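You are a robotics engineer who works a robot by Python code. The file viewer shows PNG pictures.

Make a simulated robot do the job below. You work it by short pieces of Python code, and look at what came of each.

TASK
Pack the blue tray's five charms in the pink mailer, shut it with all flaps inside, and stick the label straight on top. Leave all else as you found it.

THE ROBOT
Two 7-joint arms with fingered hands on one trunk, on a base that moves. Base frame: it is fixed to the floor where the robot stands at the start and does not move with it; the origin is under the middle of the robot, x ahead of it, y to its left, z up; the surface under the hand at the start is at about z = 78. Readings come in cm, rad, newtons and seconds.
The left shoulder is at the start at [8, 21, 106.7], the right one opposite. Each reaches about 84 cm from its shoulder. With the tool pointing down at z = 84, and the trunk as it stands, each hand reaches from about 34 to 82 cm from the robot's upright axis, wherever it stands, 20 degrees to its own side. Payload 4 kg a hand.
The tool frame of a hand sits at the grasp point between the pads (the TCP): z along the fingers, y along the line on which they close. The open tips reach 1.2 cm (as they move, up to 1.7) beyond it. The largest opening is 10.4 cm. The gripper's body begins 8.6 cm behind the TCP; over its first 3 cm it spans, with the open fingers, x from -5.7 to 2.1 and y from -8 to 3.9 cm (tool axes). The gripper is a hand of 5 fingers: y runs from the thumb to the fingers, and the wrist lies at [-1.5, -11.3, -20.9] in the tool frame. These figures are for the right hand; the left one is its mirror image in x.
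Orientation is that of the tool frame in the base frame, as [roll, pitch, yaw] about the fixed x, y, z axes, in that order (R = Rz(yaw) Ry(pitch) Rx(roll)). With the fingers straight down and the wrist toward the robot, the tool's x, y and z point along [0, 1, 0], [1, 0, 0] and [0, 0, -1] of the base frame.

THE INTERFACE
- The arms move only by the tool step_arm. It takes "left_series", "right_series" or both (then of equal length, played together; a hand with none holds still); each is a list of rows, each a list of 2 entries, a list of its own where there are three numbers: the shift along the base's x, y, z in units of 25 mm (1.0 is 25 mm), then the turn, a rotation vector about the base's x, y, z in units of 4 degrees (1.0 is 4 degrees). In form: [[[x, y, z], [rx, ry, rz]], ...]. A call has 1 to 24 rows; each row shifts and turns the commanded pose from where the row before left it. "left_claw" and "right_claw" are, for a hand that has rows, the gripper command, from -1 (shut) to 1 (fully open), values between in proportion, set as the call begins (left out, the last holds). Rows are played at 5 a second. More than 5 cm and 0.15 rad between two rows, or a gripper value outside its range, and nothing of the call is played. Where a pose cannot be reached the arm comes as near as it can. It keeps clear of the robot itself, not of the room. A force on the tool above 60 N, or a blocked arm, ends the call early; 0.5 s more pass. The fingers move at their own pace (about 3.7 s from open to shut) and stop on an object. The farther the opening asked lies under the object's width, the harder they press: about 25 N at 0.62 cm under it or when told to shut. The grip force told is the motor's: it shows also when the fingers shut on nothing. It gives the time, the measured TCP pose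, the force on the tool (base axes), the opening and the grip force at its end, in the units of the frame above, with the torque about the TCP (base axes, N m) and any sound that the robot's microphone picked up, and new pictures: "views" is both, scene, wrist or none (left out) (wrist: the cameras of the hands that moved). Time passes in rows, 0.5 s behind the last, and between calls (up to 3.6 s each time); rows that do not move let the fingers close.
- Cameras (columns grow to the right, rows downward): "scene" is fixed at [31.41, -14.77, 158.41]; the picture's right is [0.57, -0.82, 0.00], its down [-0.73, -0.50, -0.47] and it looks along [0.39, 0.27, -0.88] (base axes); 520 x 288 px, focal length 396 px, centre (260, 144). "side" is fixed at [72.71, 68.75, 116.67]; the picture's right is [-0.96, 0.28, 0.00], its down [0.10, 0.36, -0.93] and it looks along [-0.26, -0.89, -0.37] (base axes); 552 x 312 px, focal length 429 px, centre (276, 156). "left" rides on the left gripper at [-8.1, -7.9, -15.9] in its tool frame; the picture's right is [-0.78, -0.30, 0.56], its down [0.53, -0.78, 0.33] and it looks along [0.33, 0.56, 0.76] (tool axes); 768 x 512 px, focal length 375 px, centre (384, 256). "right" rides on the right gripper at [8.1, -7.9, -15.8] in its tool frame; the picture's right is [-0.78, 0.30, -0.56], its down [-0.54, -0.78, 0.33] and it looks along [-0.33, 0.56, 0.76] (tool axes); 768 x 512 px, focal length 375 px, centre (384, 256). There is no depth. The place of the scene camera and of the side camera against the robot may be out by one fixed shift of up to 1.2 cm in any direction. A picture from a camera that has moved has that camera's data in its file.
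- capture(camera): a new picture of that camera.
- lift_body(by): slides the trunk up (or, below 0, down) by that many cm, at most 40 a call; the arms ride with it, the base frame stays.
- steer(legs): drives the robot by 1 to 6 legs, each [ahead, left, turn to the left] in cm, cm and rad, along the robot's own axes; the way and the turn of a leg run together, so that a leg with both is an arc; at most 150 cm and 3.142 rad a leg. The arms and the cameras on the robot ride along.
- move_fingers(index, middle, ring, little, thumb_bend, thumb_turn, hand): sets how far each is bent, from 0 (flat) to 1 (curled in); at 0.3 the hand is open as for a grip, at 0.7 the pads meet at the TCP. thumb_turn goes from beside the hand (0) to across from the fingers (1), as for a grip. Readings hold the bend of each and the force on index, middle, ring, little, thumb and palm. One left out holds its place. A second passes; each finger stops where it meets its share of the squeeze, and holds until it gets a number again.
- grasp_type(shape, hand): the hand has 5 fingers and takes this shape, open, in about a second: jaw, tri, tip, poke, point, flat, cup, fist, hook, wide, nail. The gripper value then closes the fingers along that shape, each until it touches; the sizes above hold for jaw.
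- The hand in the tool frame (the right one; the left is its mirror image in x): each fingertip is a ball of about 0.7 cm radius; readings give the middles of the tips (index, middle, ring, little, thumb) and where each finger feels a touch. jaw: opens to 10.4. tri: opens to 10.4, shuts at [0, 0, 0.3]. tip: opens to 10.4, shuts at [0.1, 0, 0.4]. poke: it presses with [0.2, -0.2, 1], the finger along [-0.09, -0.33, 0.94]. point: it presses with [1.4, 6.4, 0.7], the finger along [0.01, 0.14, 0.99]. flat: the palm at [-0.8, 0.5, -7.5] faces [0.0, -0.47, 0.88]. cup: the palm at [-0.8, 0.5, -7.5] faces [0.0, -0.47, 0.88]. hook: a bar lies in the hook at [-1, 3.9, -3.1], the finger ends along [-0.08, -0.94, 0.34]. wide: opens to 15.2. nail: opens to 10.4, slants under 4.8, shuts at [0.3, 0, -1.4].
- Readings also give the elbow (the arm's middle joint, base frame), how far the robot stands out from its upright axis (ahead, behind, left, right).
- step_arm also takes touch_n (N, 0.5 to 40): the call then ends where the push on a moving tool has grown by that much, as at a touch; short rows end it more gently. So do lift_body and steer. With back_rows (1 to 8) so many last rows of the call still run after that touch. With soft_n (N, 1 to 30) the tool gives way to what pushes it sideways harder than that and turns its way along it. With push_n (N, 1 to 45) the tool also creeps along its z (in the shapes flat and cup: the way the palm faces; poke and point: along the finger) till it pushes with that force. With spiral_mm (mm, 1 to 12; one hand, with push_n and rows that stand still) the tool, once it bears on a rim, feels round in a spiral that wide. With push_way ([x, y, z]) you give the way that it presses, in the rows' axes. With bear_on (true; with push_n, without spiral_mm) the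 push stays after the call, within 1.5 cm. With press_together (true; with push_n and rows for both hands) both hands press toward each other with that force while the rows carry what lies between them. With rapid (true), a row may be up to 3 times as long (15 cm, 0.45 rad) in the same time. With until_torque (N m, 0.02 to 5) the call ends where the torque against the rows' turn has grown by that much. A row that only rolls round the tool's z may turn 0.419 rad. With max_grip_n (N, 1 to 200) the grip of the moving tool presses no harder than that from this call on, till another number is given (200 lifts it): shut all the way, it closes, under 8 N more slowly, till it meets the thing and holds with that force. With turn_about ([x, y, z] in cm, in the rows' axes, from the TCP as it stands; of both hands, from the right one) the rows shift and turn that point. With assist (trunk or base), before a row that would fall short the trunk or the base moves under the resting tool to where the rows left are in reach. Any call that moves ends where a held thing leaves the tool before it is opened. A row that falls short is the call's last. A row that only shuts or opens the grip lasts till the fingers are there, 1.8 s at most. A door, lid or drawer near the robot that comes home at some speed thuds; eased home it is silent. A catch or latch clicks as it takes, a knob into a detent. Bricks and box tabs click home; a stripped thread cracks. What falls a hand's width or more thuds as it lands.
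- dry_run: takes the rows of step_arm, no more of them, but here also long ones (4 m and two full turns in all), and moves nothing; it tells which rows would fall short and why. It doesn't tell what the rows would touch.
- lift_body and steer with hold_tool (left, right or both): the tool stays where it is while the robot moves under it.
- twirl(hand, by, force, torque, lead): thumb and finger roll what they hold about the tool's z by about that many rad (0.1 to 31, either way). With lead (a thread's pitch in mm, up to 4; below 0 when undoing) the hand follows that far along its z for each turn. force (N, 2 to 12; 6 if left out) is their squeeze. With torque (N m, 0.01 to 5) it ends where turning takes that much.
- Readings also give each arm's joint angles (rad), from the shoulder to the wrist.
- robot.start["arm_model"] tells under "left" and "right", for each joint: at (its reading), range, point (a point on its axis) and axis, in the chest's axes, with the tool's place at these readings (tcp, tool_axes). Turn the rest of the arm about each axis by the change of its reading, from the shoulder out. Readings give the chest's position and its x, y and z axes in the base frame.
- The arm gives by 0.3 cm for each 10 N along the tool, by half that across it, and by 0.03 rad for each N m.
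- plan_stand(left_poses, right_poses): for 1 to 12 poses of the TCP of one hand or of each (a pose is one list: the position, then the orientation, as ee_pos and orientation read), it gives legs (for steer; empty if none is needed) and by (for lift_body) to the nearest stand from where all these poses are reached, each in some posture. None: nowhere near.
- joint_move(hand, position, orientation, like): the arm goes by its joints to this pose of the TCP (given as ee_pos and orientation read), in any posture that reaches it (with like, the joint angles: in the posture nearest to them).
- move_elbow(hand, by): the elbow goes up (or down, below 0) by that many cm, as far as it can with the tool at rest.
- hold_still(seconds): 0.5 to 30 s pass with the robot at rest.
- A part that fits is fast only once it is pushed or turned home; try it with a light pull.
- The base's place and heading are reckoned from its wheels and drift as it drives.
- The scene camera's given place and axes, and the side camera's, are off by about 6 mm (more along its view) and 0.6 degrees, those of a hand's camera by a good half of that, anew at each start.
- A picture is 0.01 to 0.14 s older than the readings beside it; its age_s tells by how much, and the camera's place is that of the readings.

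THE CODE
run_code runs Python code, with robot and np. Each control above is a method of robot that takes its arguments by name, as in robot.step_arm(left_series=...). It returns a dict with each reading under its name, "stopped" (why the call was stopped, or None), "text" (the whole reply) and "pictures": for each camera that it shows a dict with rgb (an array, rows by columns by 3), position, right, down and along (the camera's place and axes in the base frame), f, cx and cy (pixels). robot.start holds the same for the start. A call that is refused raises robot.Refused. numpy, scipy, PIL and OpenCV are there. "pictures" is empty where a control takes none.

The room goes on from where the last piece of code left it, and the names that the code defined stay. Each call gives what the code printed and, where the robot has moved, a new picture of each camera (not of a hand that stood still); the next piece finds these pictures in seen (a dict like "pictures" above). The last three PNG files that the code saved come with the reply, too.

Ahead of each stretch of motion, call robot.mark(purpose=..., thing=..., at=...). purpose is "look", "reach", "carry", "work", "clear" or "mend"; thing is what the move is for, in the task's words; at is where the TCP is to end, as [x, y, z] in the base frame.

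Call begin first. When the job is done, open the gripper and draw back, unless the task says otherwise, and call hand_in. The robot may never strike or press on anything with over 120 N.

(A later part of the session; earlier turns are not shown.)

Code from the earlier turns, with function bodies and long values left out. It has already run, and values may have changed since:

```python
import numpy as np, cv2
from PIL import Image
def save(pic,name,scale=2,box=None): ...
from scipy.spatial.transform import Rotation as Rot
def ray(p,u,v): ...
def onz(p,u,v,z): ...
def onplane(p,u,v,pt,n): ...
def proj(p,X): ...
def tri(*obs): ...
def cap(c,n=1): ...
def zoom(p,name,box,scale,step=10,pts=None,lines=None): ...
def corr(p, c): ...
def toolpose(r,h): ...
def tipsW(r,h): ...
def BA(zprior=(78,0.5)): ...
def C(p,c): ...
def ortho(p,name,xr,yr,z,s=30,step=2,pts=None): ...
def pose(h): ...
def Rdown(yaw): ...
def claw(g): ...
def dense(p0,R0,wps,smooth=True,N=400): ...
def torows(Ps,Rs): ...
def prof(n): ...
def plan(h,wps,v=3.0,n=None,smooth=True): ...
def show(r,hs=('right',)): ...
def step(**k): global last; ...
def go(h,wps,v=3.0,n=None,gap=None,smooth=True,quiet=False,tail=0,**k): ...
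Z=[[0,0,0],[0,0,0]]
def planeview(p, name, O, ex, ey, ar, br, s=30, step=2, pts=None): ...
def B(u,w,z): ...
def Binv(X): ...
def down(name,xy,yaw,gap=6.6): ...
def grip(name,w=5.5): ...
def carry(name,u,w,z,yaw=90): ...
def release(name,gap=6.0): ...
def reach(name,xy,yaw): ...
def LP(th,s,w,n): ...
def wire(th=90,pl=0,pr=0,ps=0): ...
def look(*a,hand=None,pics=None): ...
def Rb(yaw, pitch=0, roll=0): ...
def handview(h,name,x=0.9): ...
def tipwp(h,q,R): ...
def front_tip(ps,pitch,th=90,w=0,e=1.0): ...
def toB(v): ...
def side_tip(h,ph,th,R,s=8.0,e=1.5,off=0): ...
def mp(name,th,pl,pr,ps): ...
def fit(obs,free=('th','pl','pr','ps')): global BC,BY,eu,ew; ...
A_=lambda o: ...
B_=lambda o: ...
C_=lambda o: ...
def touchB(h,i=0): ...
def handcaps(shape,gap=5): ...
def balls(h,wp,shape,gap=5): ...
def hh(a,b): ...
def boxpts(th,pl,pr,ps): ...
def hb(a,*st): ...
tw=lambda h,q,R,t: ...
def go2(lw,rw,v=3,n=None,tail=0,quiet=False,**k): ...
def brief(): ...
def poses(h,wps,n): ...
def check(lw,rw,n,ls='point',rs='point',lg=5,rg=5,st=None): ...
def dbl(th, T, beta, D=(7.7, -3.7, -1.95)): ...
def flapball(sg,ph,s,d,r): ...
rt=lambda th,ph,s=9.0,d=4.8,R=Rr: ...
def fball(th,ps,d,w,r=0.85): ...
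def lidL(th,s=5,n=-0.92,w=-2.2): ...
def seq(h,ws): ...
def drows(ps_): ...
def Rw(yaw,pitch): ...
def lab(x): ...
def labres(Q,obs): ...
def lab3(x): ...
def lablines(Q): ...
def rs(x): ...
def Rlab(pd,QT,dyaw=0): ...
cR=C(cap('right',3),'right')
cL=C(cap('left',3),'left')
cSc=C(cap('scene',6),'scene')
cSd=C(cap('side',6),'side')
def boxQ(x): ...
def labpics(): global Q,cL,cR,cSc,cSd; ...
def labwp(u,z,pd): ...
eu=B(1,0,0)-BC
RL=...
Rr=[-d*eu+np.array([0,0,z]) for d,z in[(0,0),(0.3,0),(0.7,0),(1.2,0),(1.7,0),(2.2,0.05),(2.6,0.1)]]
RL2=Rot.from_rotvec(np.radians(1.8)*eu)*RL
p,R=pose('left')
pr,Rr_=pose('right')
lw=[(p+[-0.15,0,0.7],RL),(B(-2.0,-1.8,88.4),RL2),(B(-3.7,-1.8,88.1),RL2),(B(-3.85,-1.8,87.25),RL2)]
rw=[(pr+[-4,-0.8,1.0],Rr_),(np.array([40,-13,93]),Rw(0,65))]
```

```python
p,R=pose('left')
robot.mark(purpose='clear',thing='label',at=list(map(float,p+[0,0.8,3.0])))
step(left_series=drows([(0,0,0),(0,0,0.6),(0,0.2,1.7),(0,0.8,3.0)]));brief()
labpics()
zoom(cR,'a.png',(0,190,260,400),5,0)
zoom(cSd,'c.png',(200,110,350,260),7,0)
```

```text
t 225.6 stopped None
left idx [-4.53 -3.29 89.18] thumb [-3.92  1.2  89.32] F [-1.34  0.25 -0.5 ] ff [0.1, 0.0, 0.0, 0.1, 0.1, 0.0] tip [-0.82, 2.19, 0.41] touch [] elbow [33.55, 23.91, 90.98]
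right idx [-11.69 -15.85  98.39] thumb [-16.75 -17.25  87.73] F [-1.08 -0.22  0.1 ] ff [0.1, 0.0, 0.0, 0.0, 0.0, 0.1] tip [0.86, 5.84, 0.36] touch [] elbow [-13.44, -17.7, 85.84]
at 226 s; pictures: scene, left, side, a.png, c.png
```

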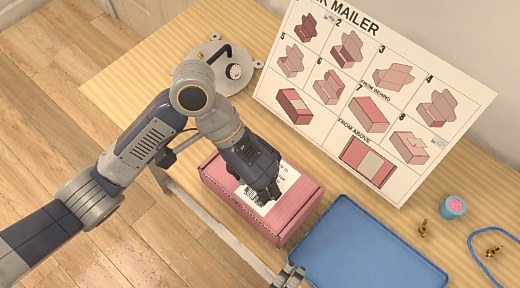

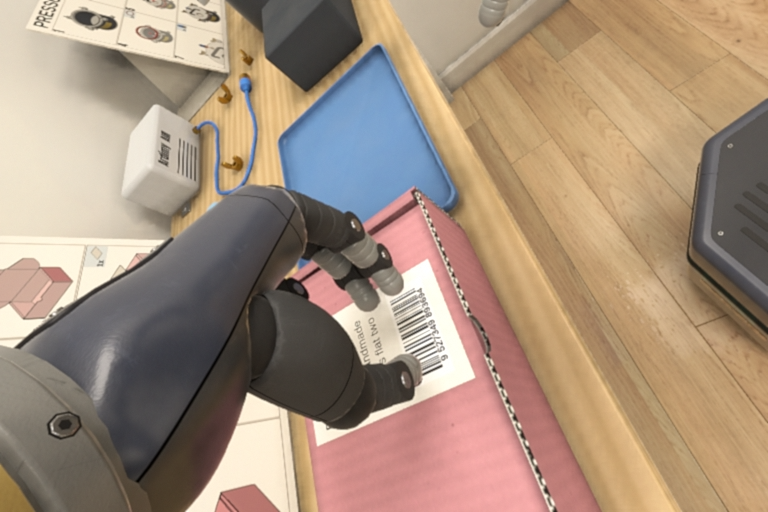

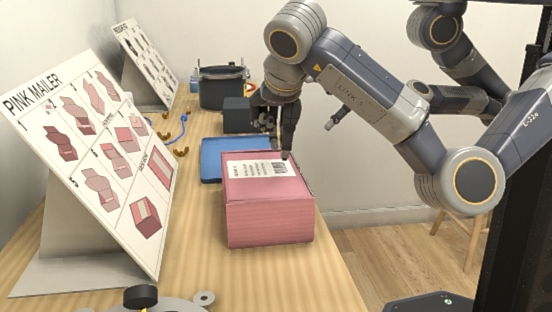

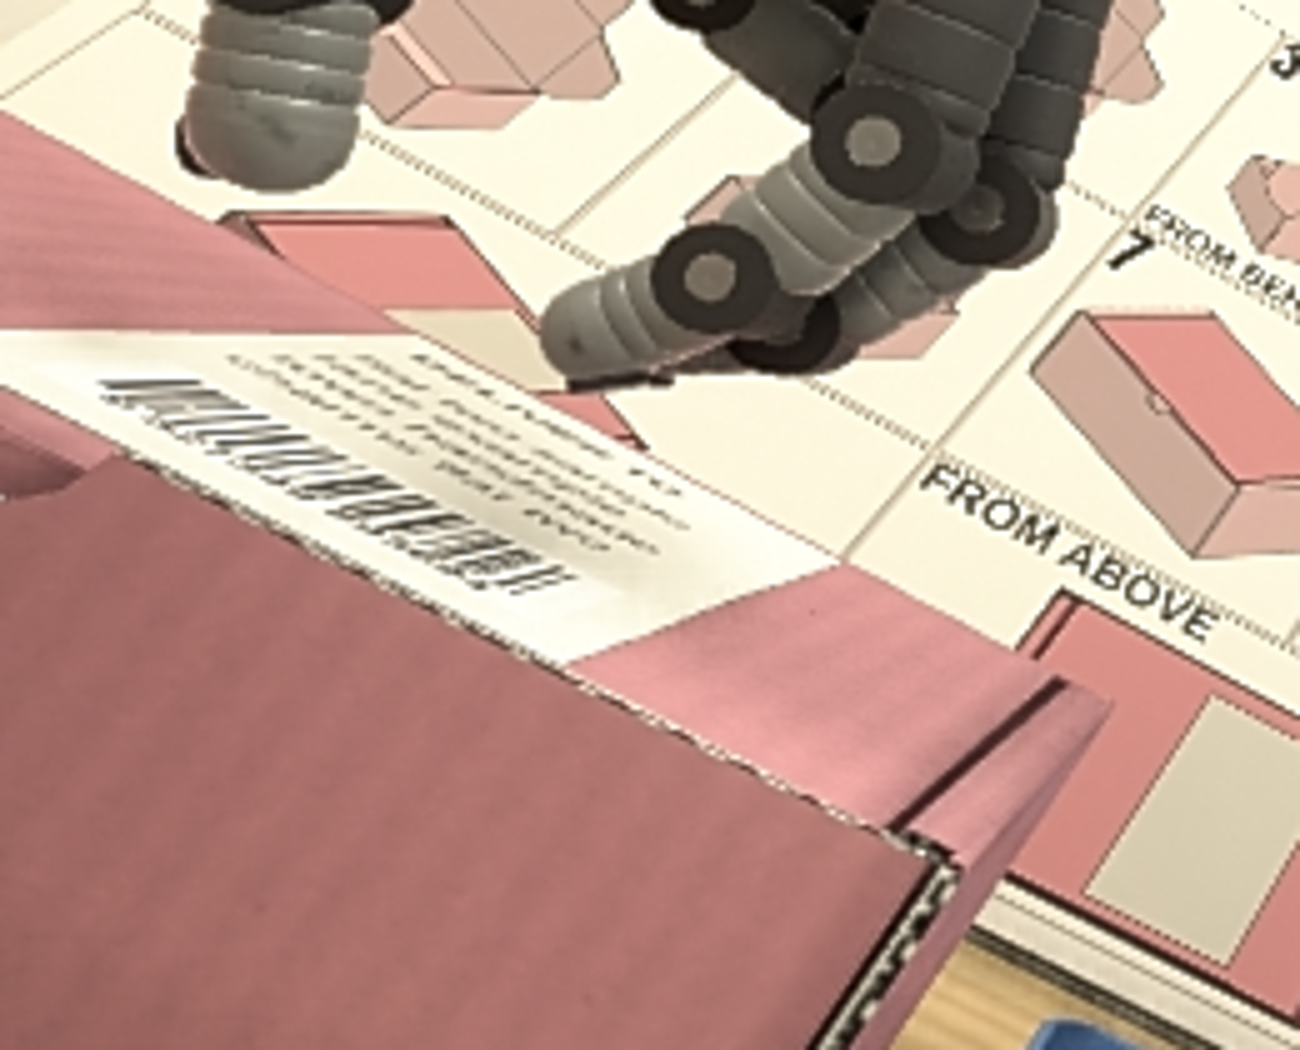

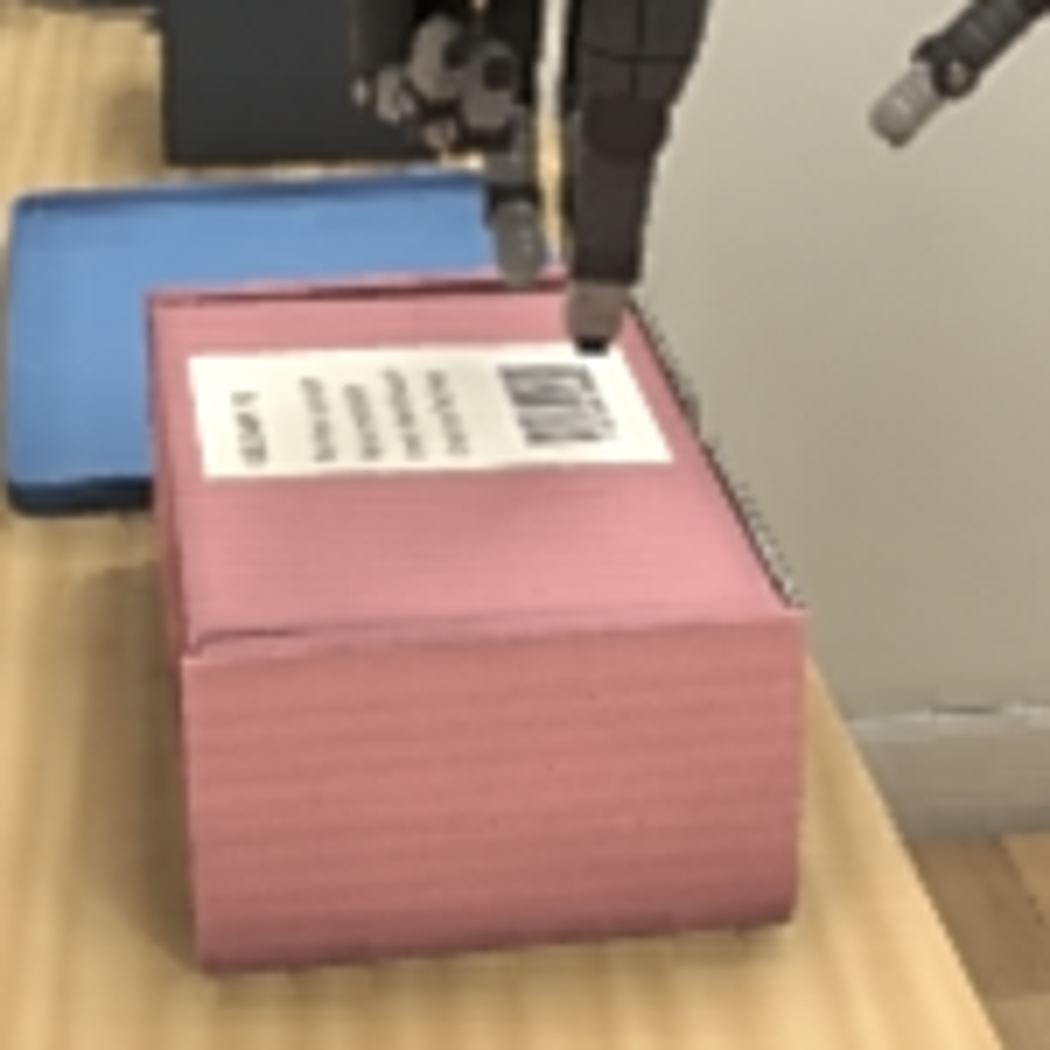

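```python
p,R=pose('left')
lw=[(p+[-1,5,4.5],Rw(-86,0)),(np.array([48,22,98]),Rw(-60,8))]
t=robot.dry_run(left_series=plan('left',lw,3.5,10))['text'];print(t)
if t.startswith('every row'):
    robot.mark(purpose='clear',thing='pink mailer',at=[48.0,22.0,98.0])
    go('left',lw,n=10,gap=10.4)
labpics()
ortho(cSc,'a.png',(45,68),(-14,16),85.95,40,2)
P0=robot.start['pictures']
top=np.hstack([cv2.resize(P0['scene']['rgb'],(780,432)),cv2.resize(cSc['rgb'],(780,432))]);bot=np.hstack([cv2.resize(P0['side']['rgb'],(780,441)),cv2.resize(cSd['rgb'],(780,441))])
Image.fromarray(np.vstack([top,bot])).save('b.png')
ortho(cL,'c.png',(45,68),(-14,16),85.95,40,2)
```

```text
every row is in reach
left fingertips at the last pose, as now bent (base frame): [[48.4, 19.9, 97.9], [49.9, 20.8, 97.9], [49.4, 24.8, 103.4], [50.3, 25.5, 104.0], [46.8, 24.2, 97.4]]
t 228.0 stopped: None
left pos [48.22, 22.33, 98.03] ori [3.005, 0.001, 0.524] F [0.1, 0.7, 0.5] gap 9.74 grip 0.1 ff [0.0, 0.0, 0.0, 0.1, 0.1, 0.0]
   tips [[-0.87, 5.85, 0.31], [0.88, 5.9, 0.37], [2.48, -0.79, -5.56], [3.61, -0.71, -6.19], [-0.07, -5.91, 0.21]] elbow [24.76, 42.01, 93.79] q [0.86, 1.182, -0.642, 1.62, 1.525, -1.772, -0.468]
  > left joints allow a turn about the tool's z of: [1.396, -2.094]
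at 231 s; pictures: scene, left, side, a.png, b.png, c.png
```

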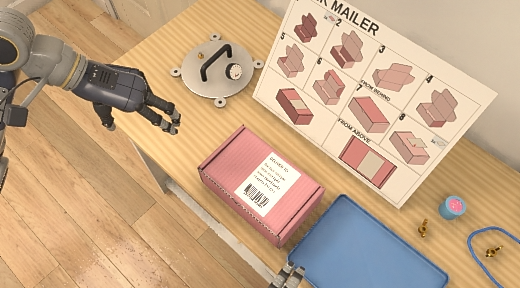

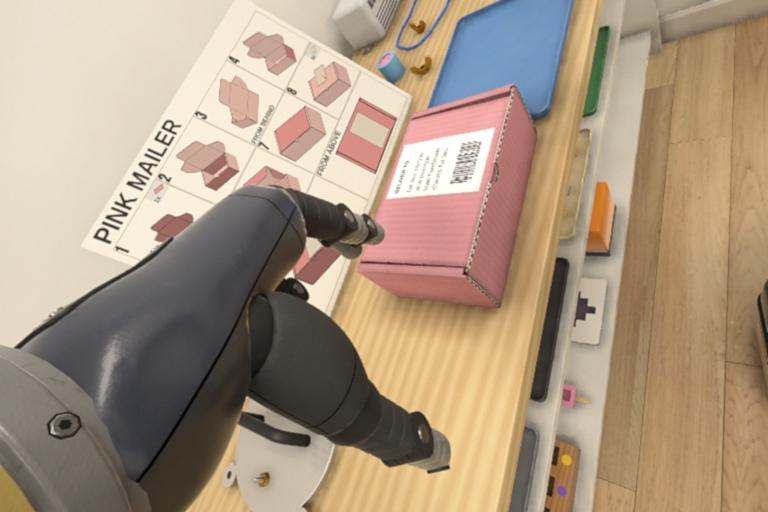

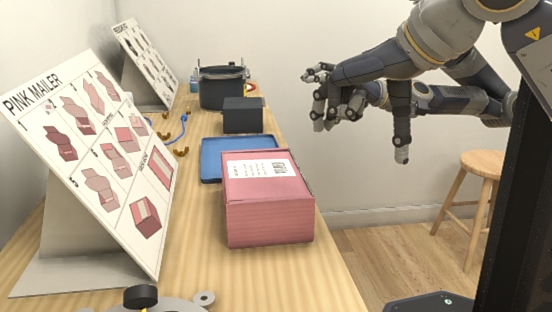

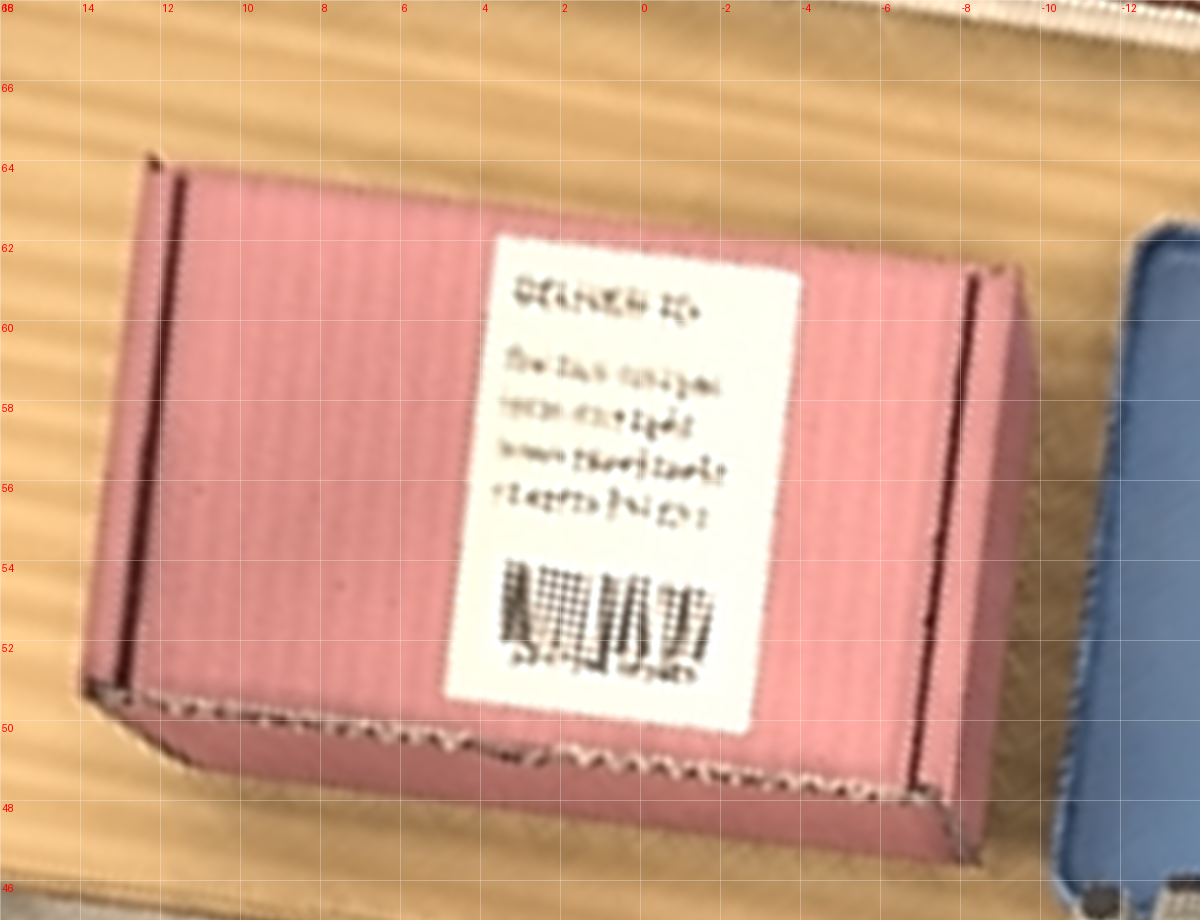

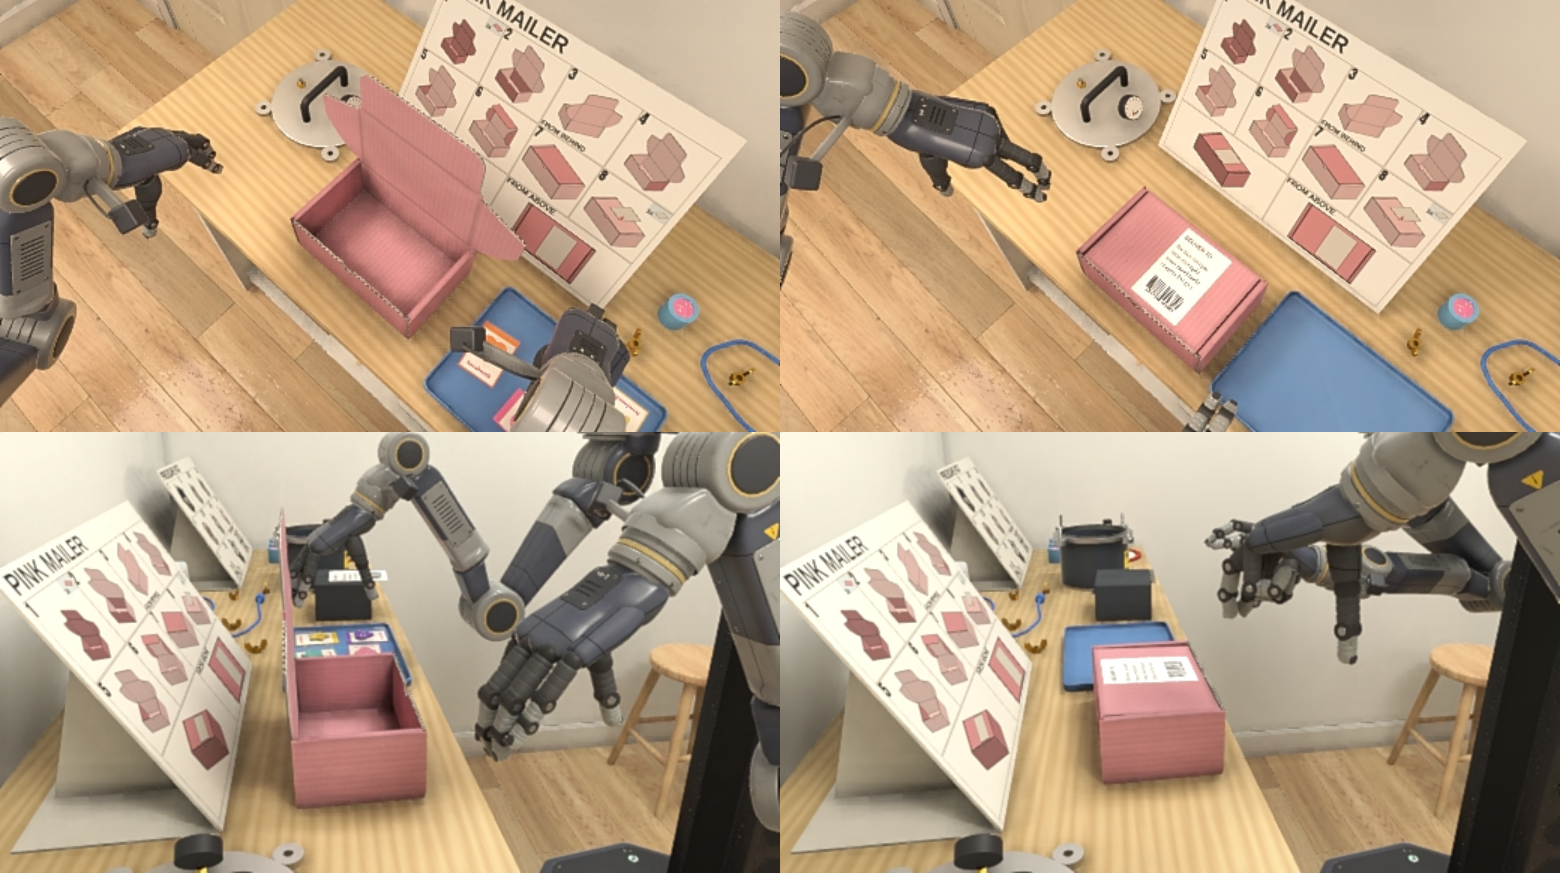

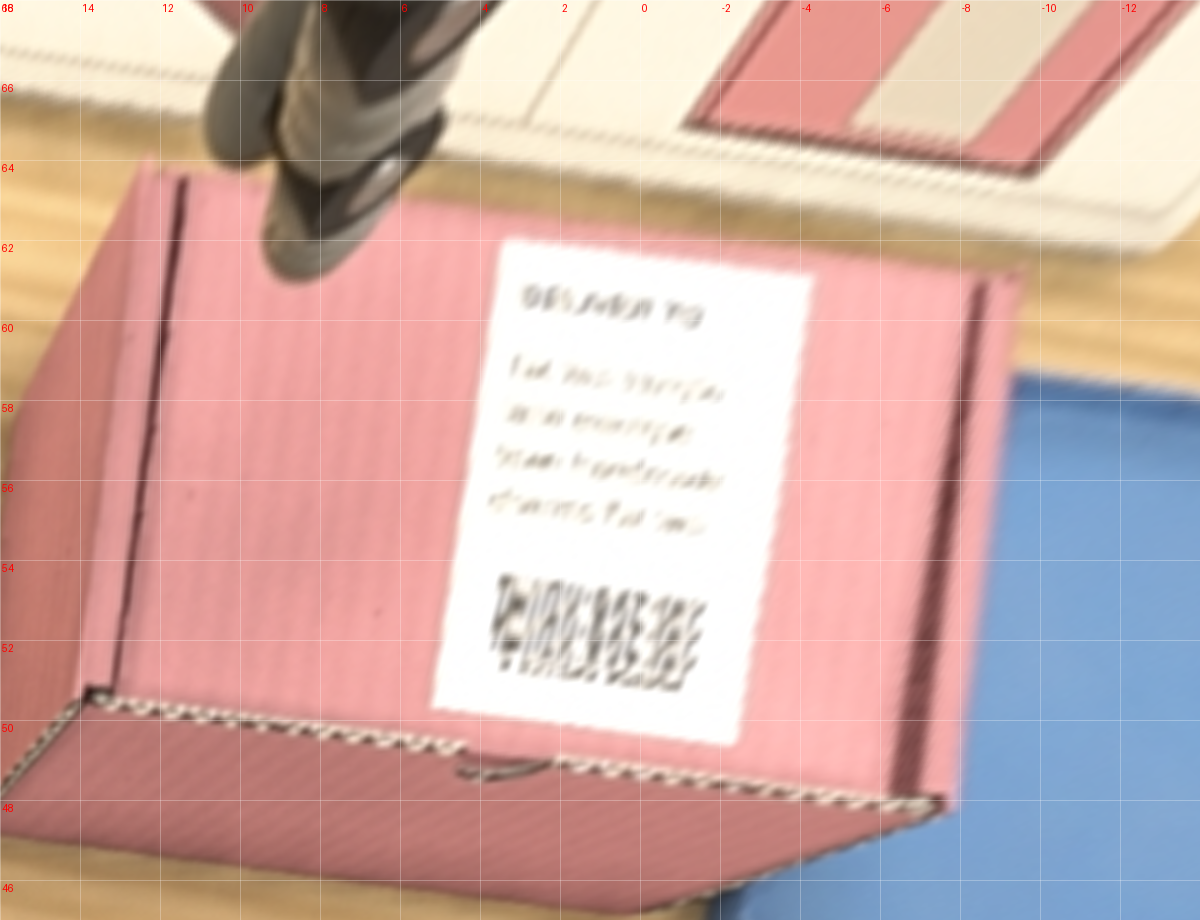

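```python
c0=C(P0['scene'],'scene')
ortho(c0,'a.png',(45,70),(-14,22),85.95,32,2)
ortho(cSc,'b.png',(45,70),(-14,22),85.95,32,2)
```

```text
at 231 s; pictures: a.png, b.png
```

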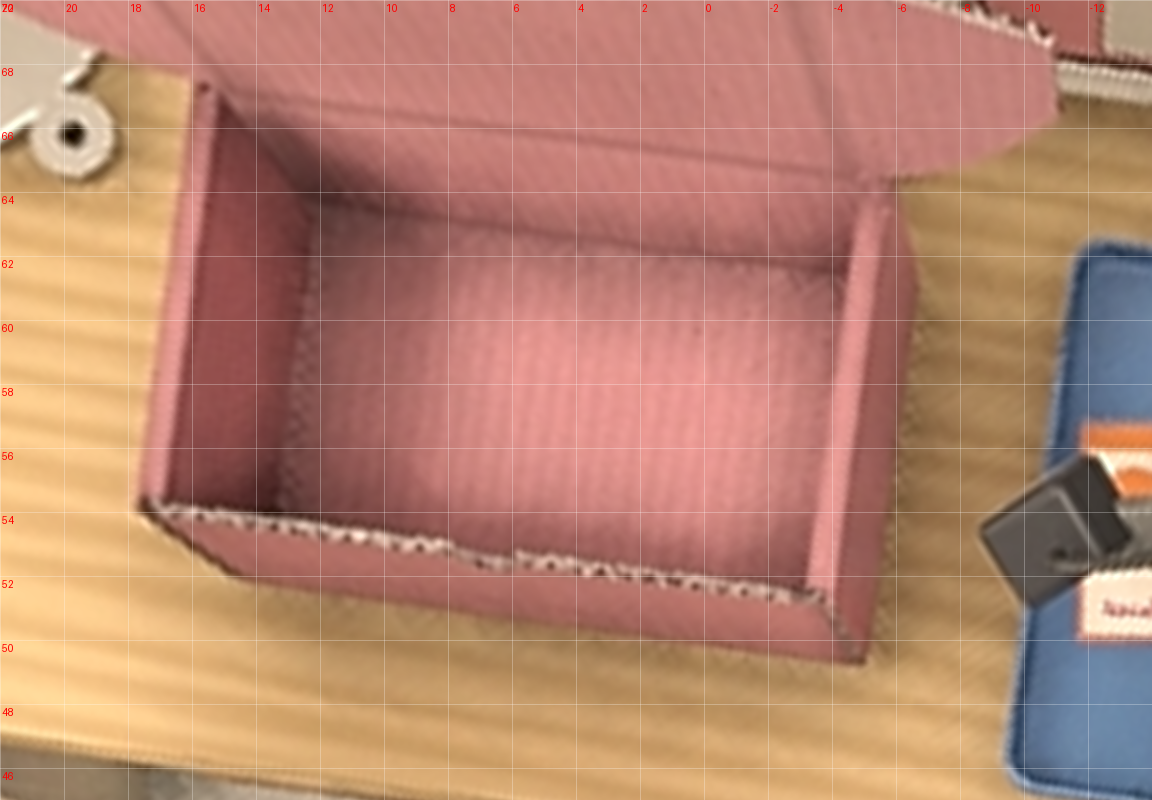

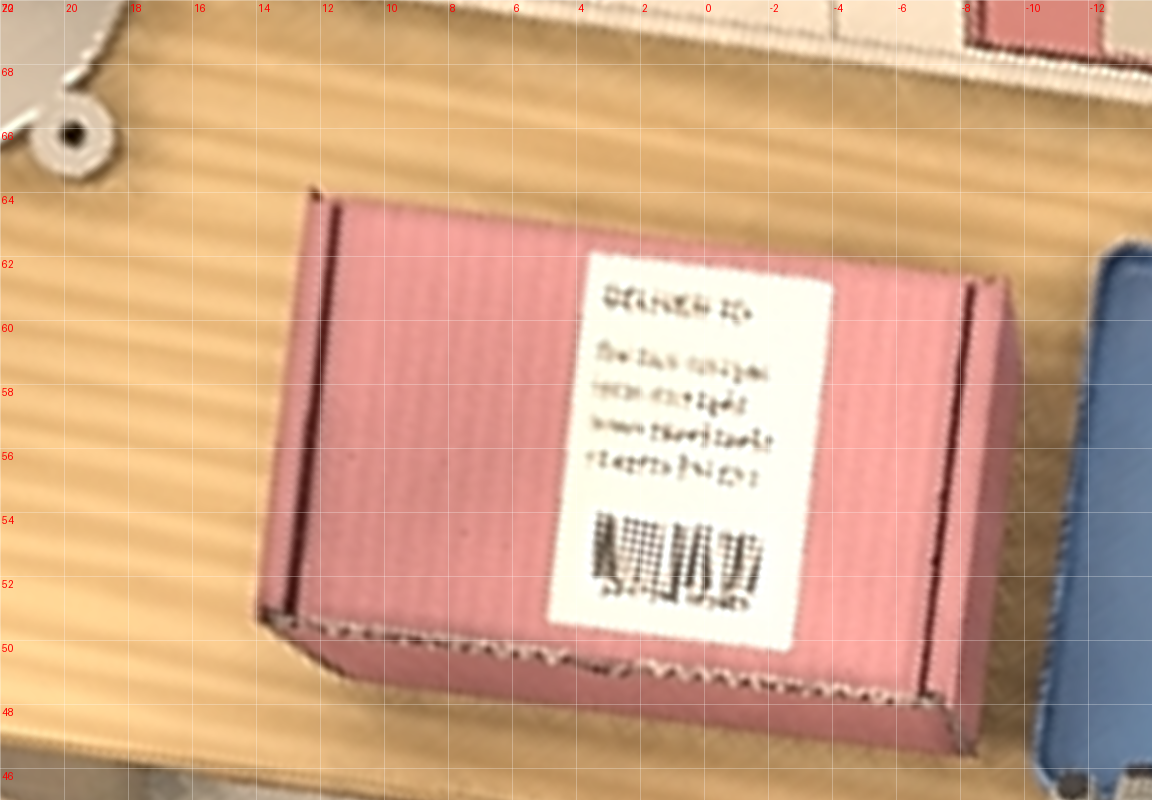

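Request:
hand_in()

```text
Handed in.
```

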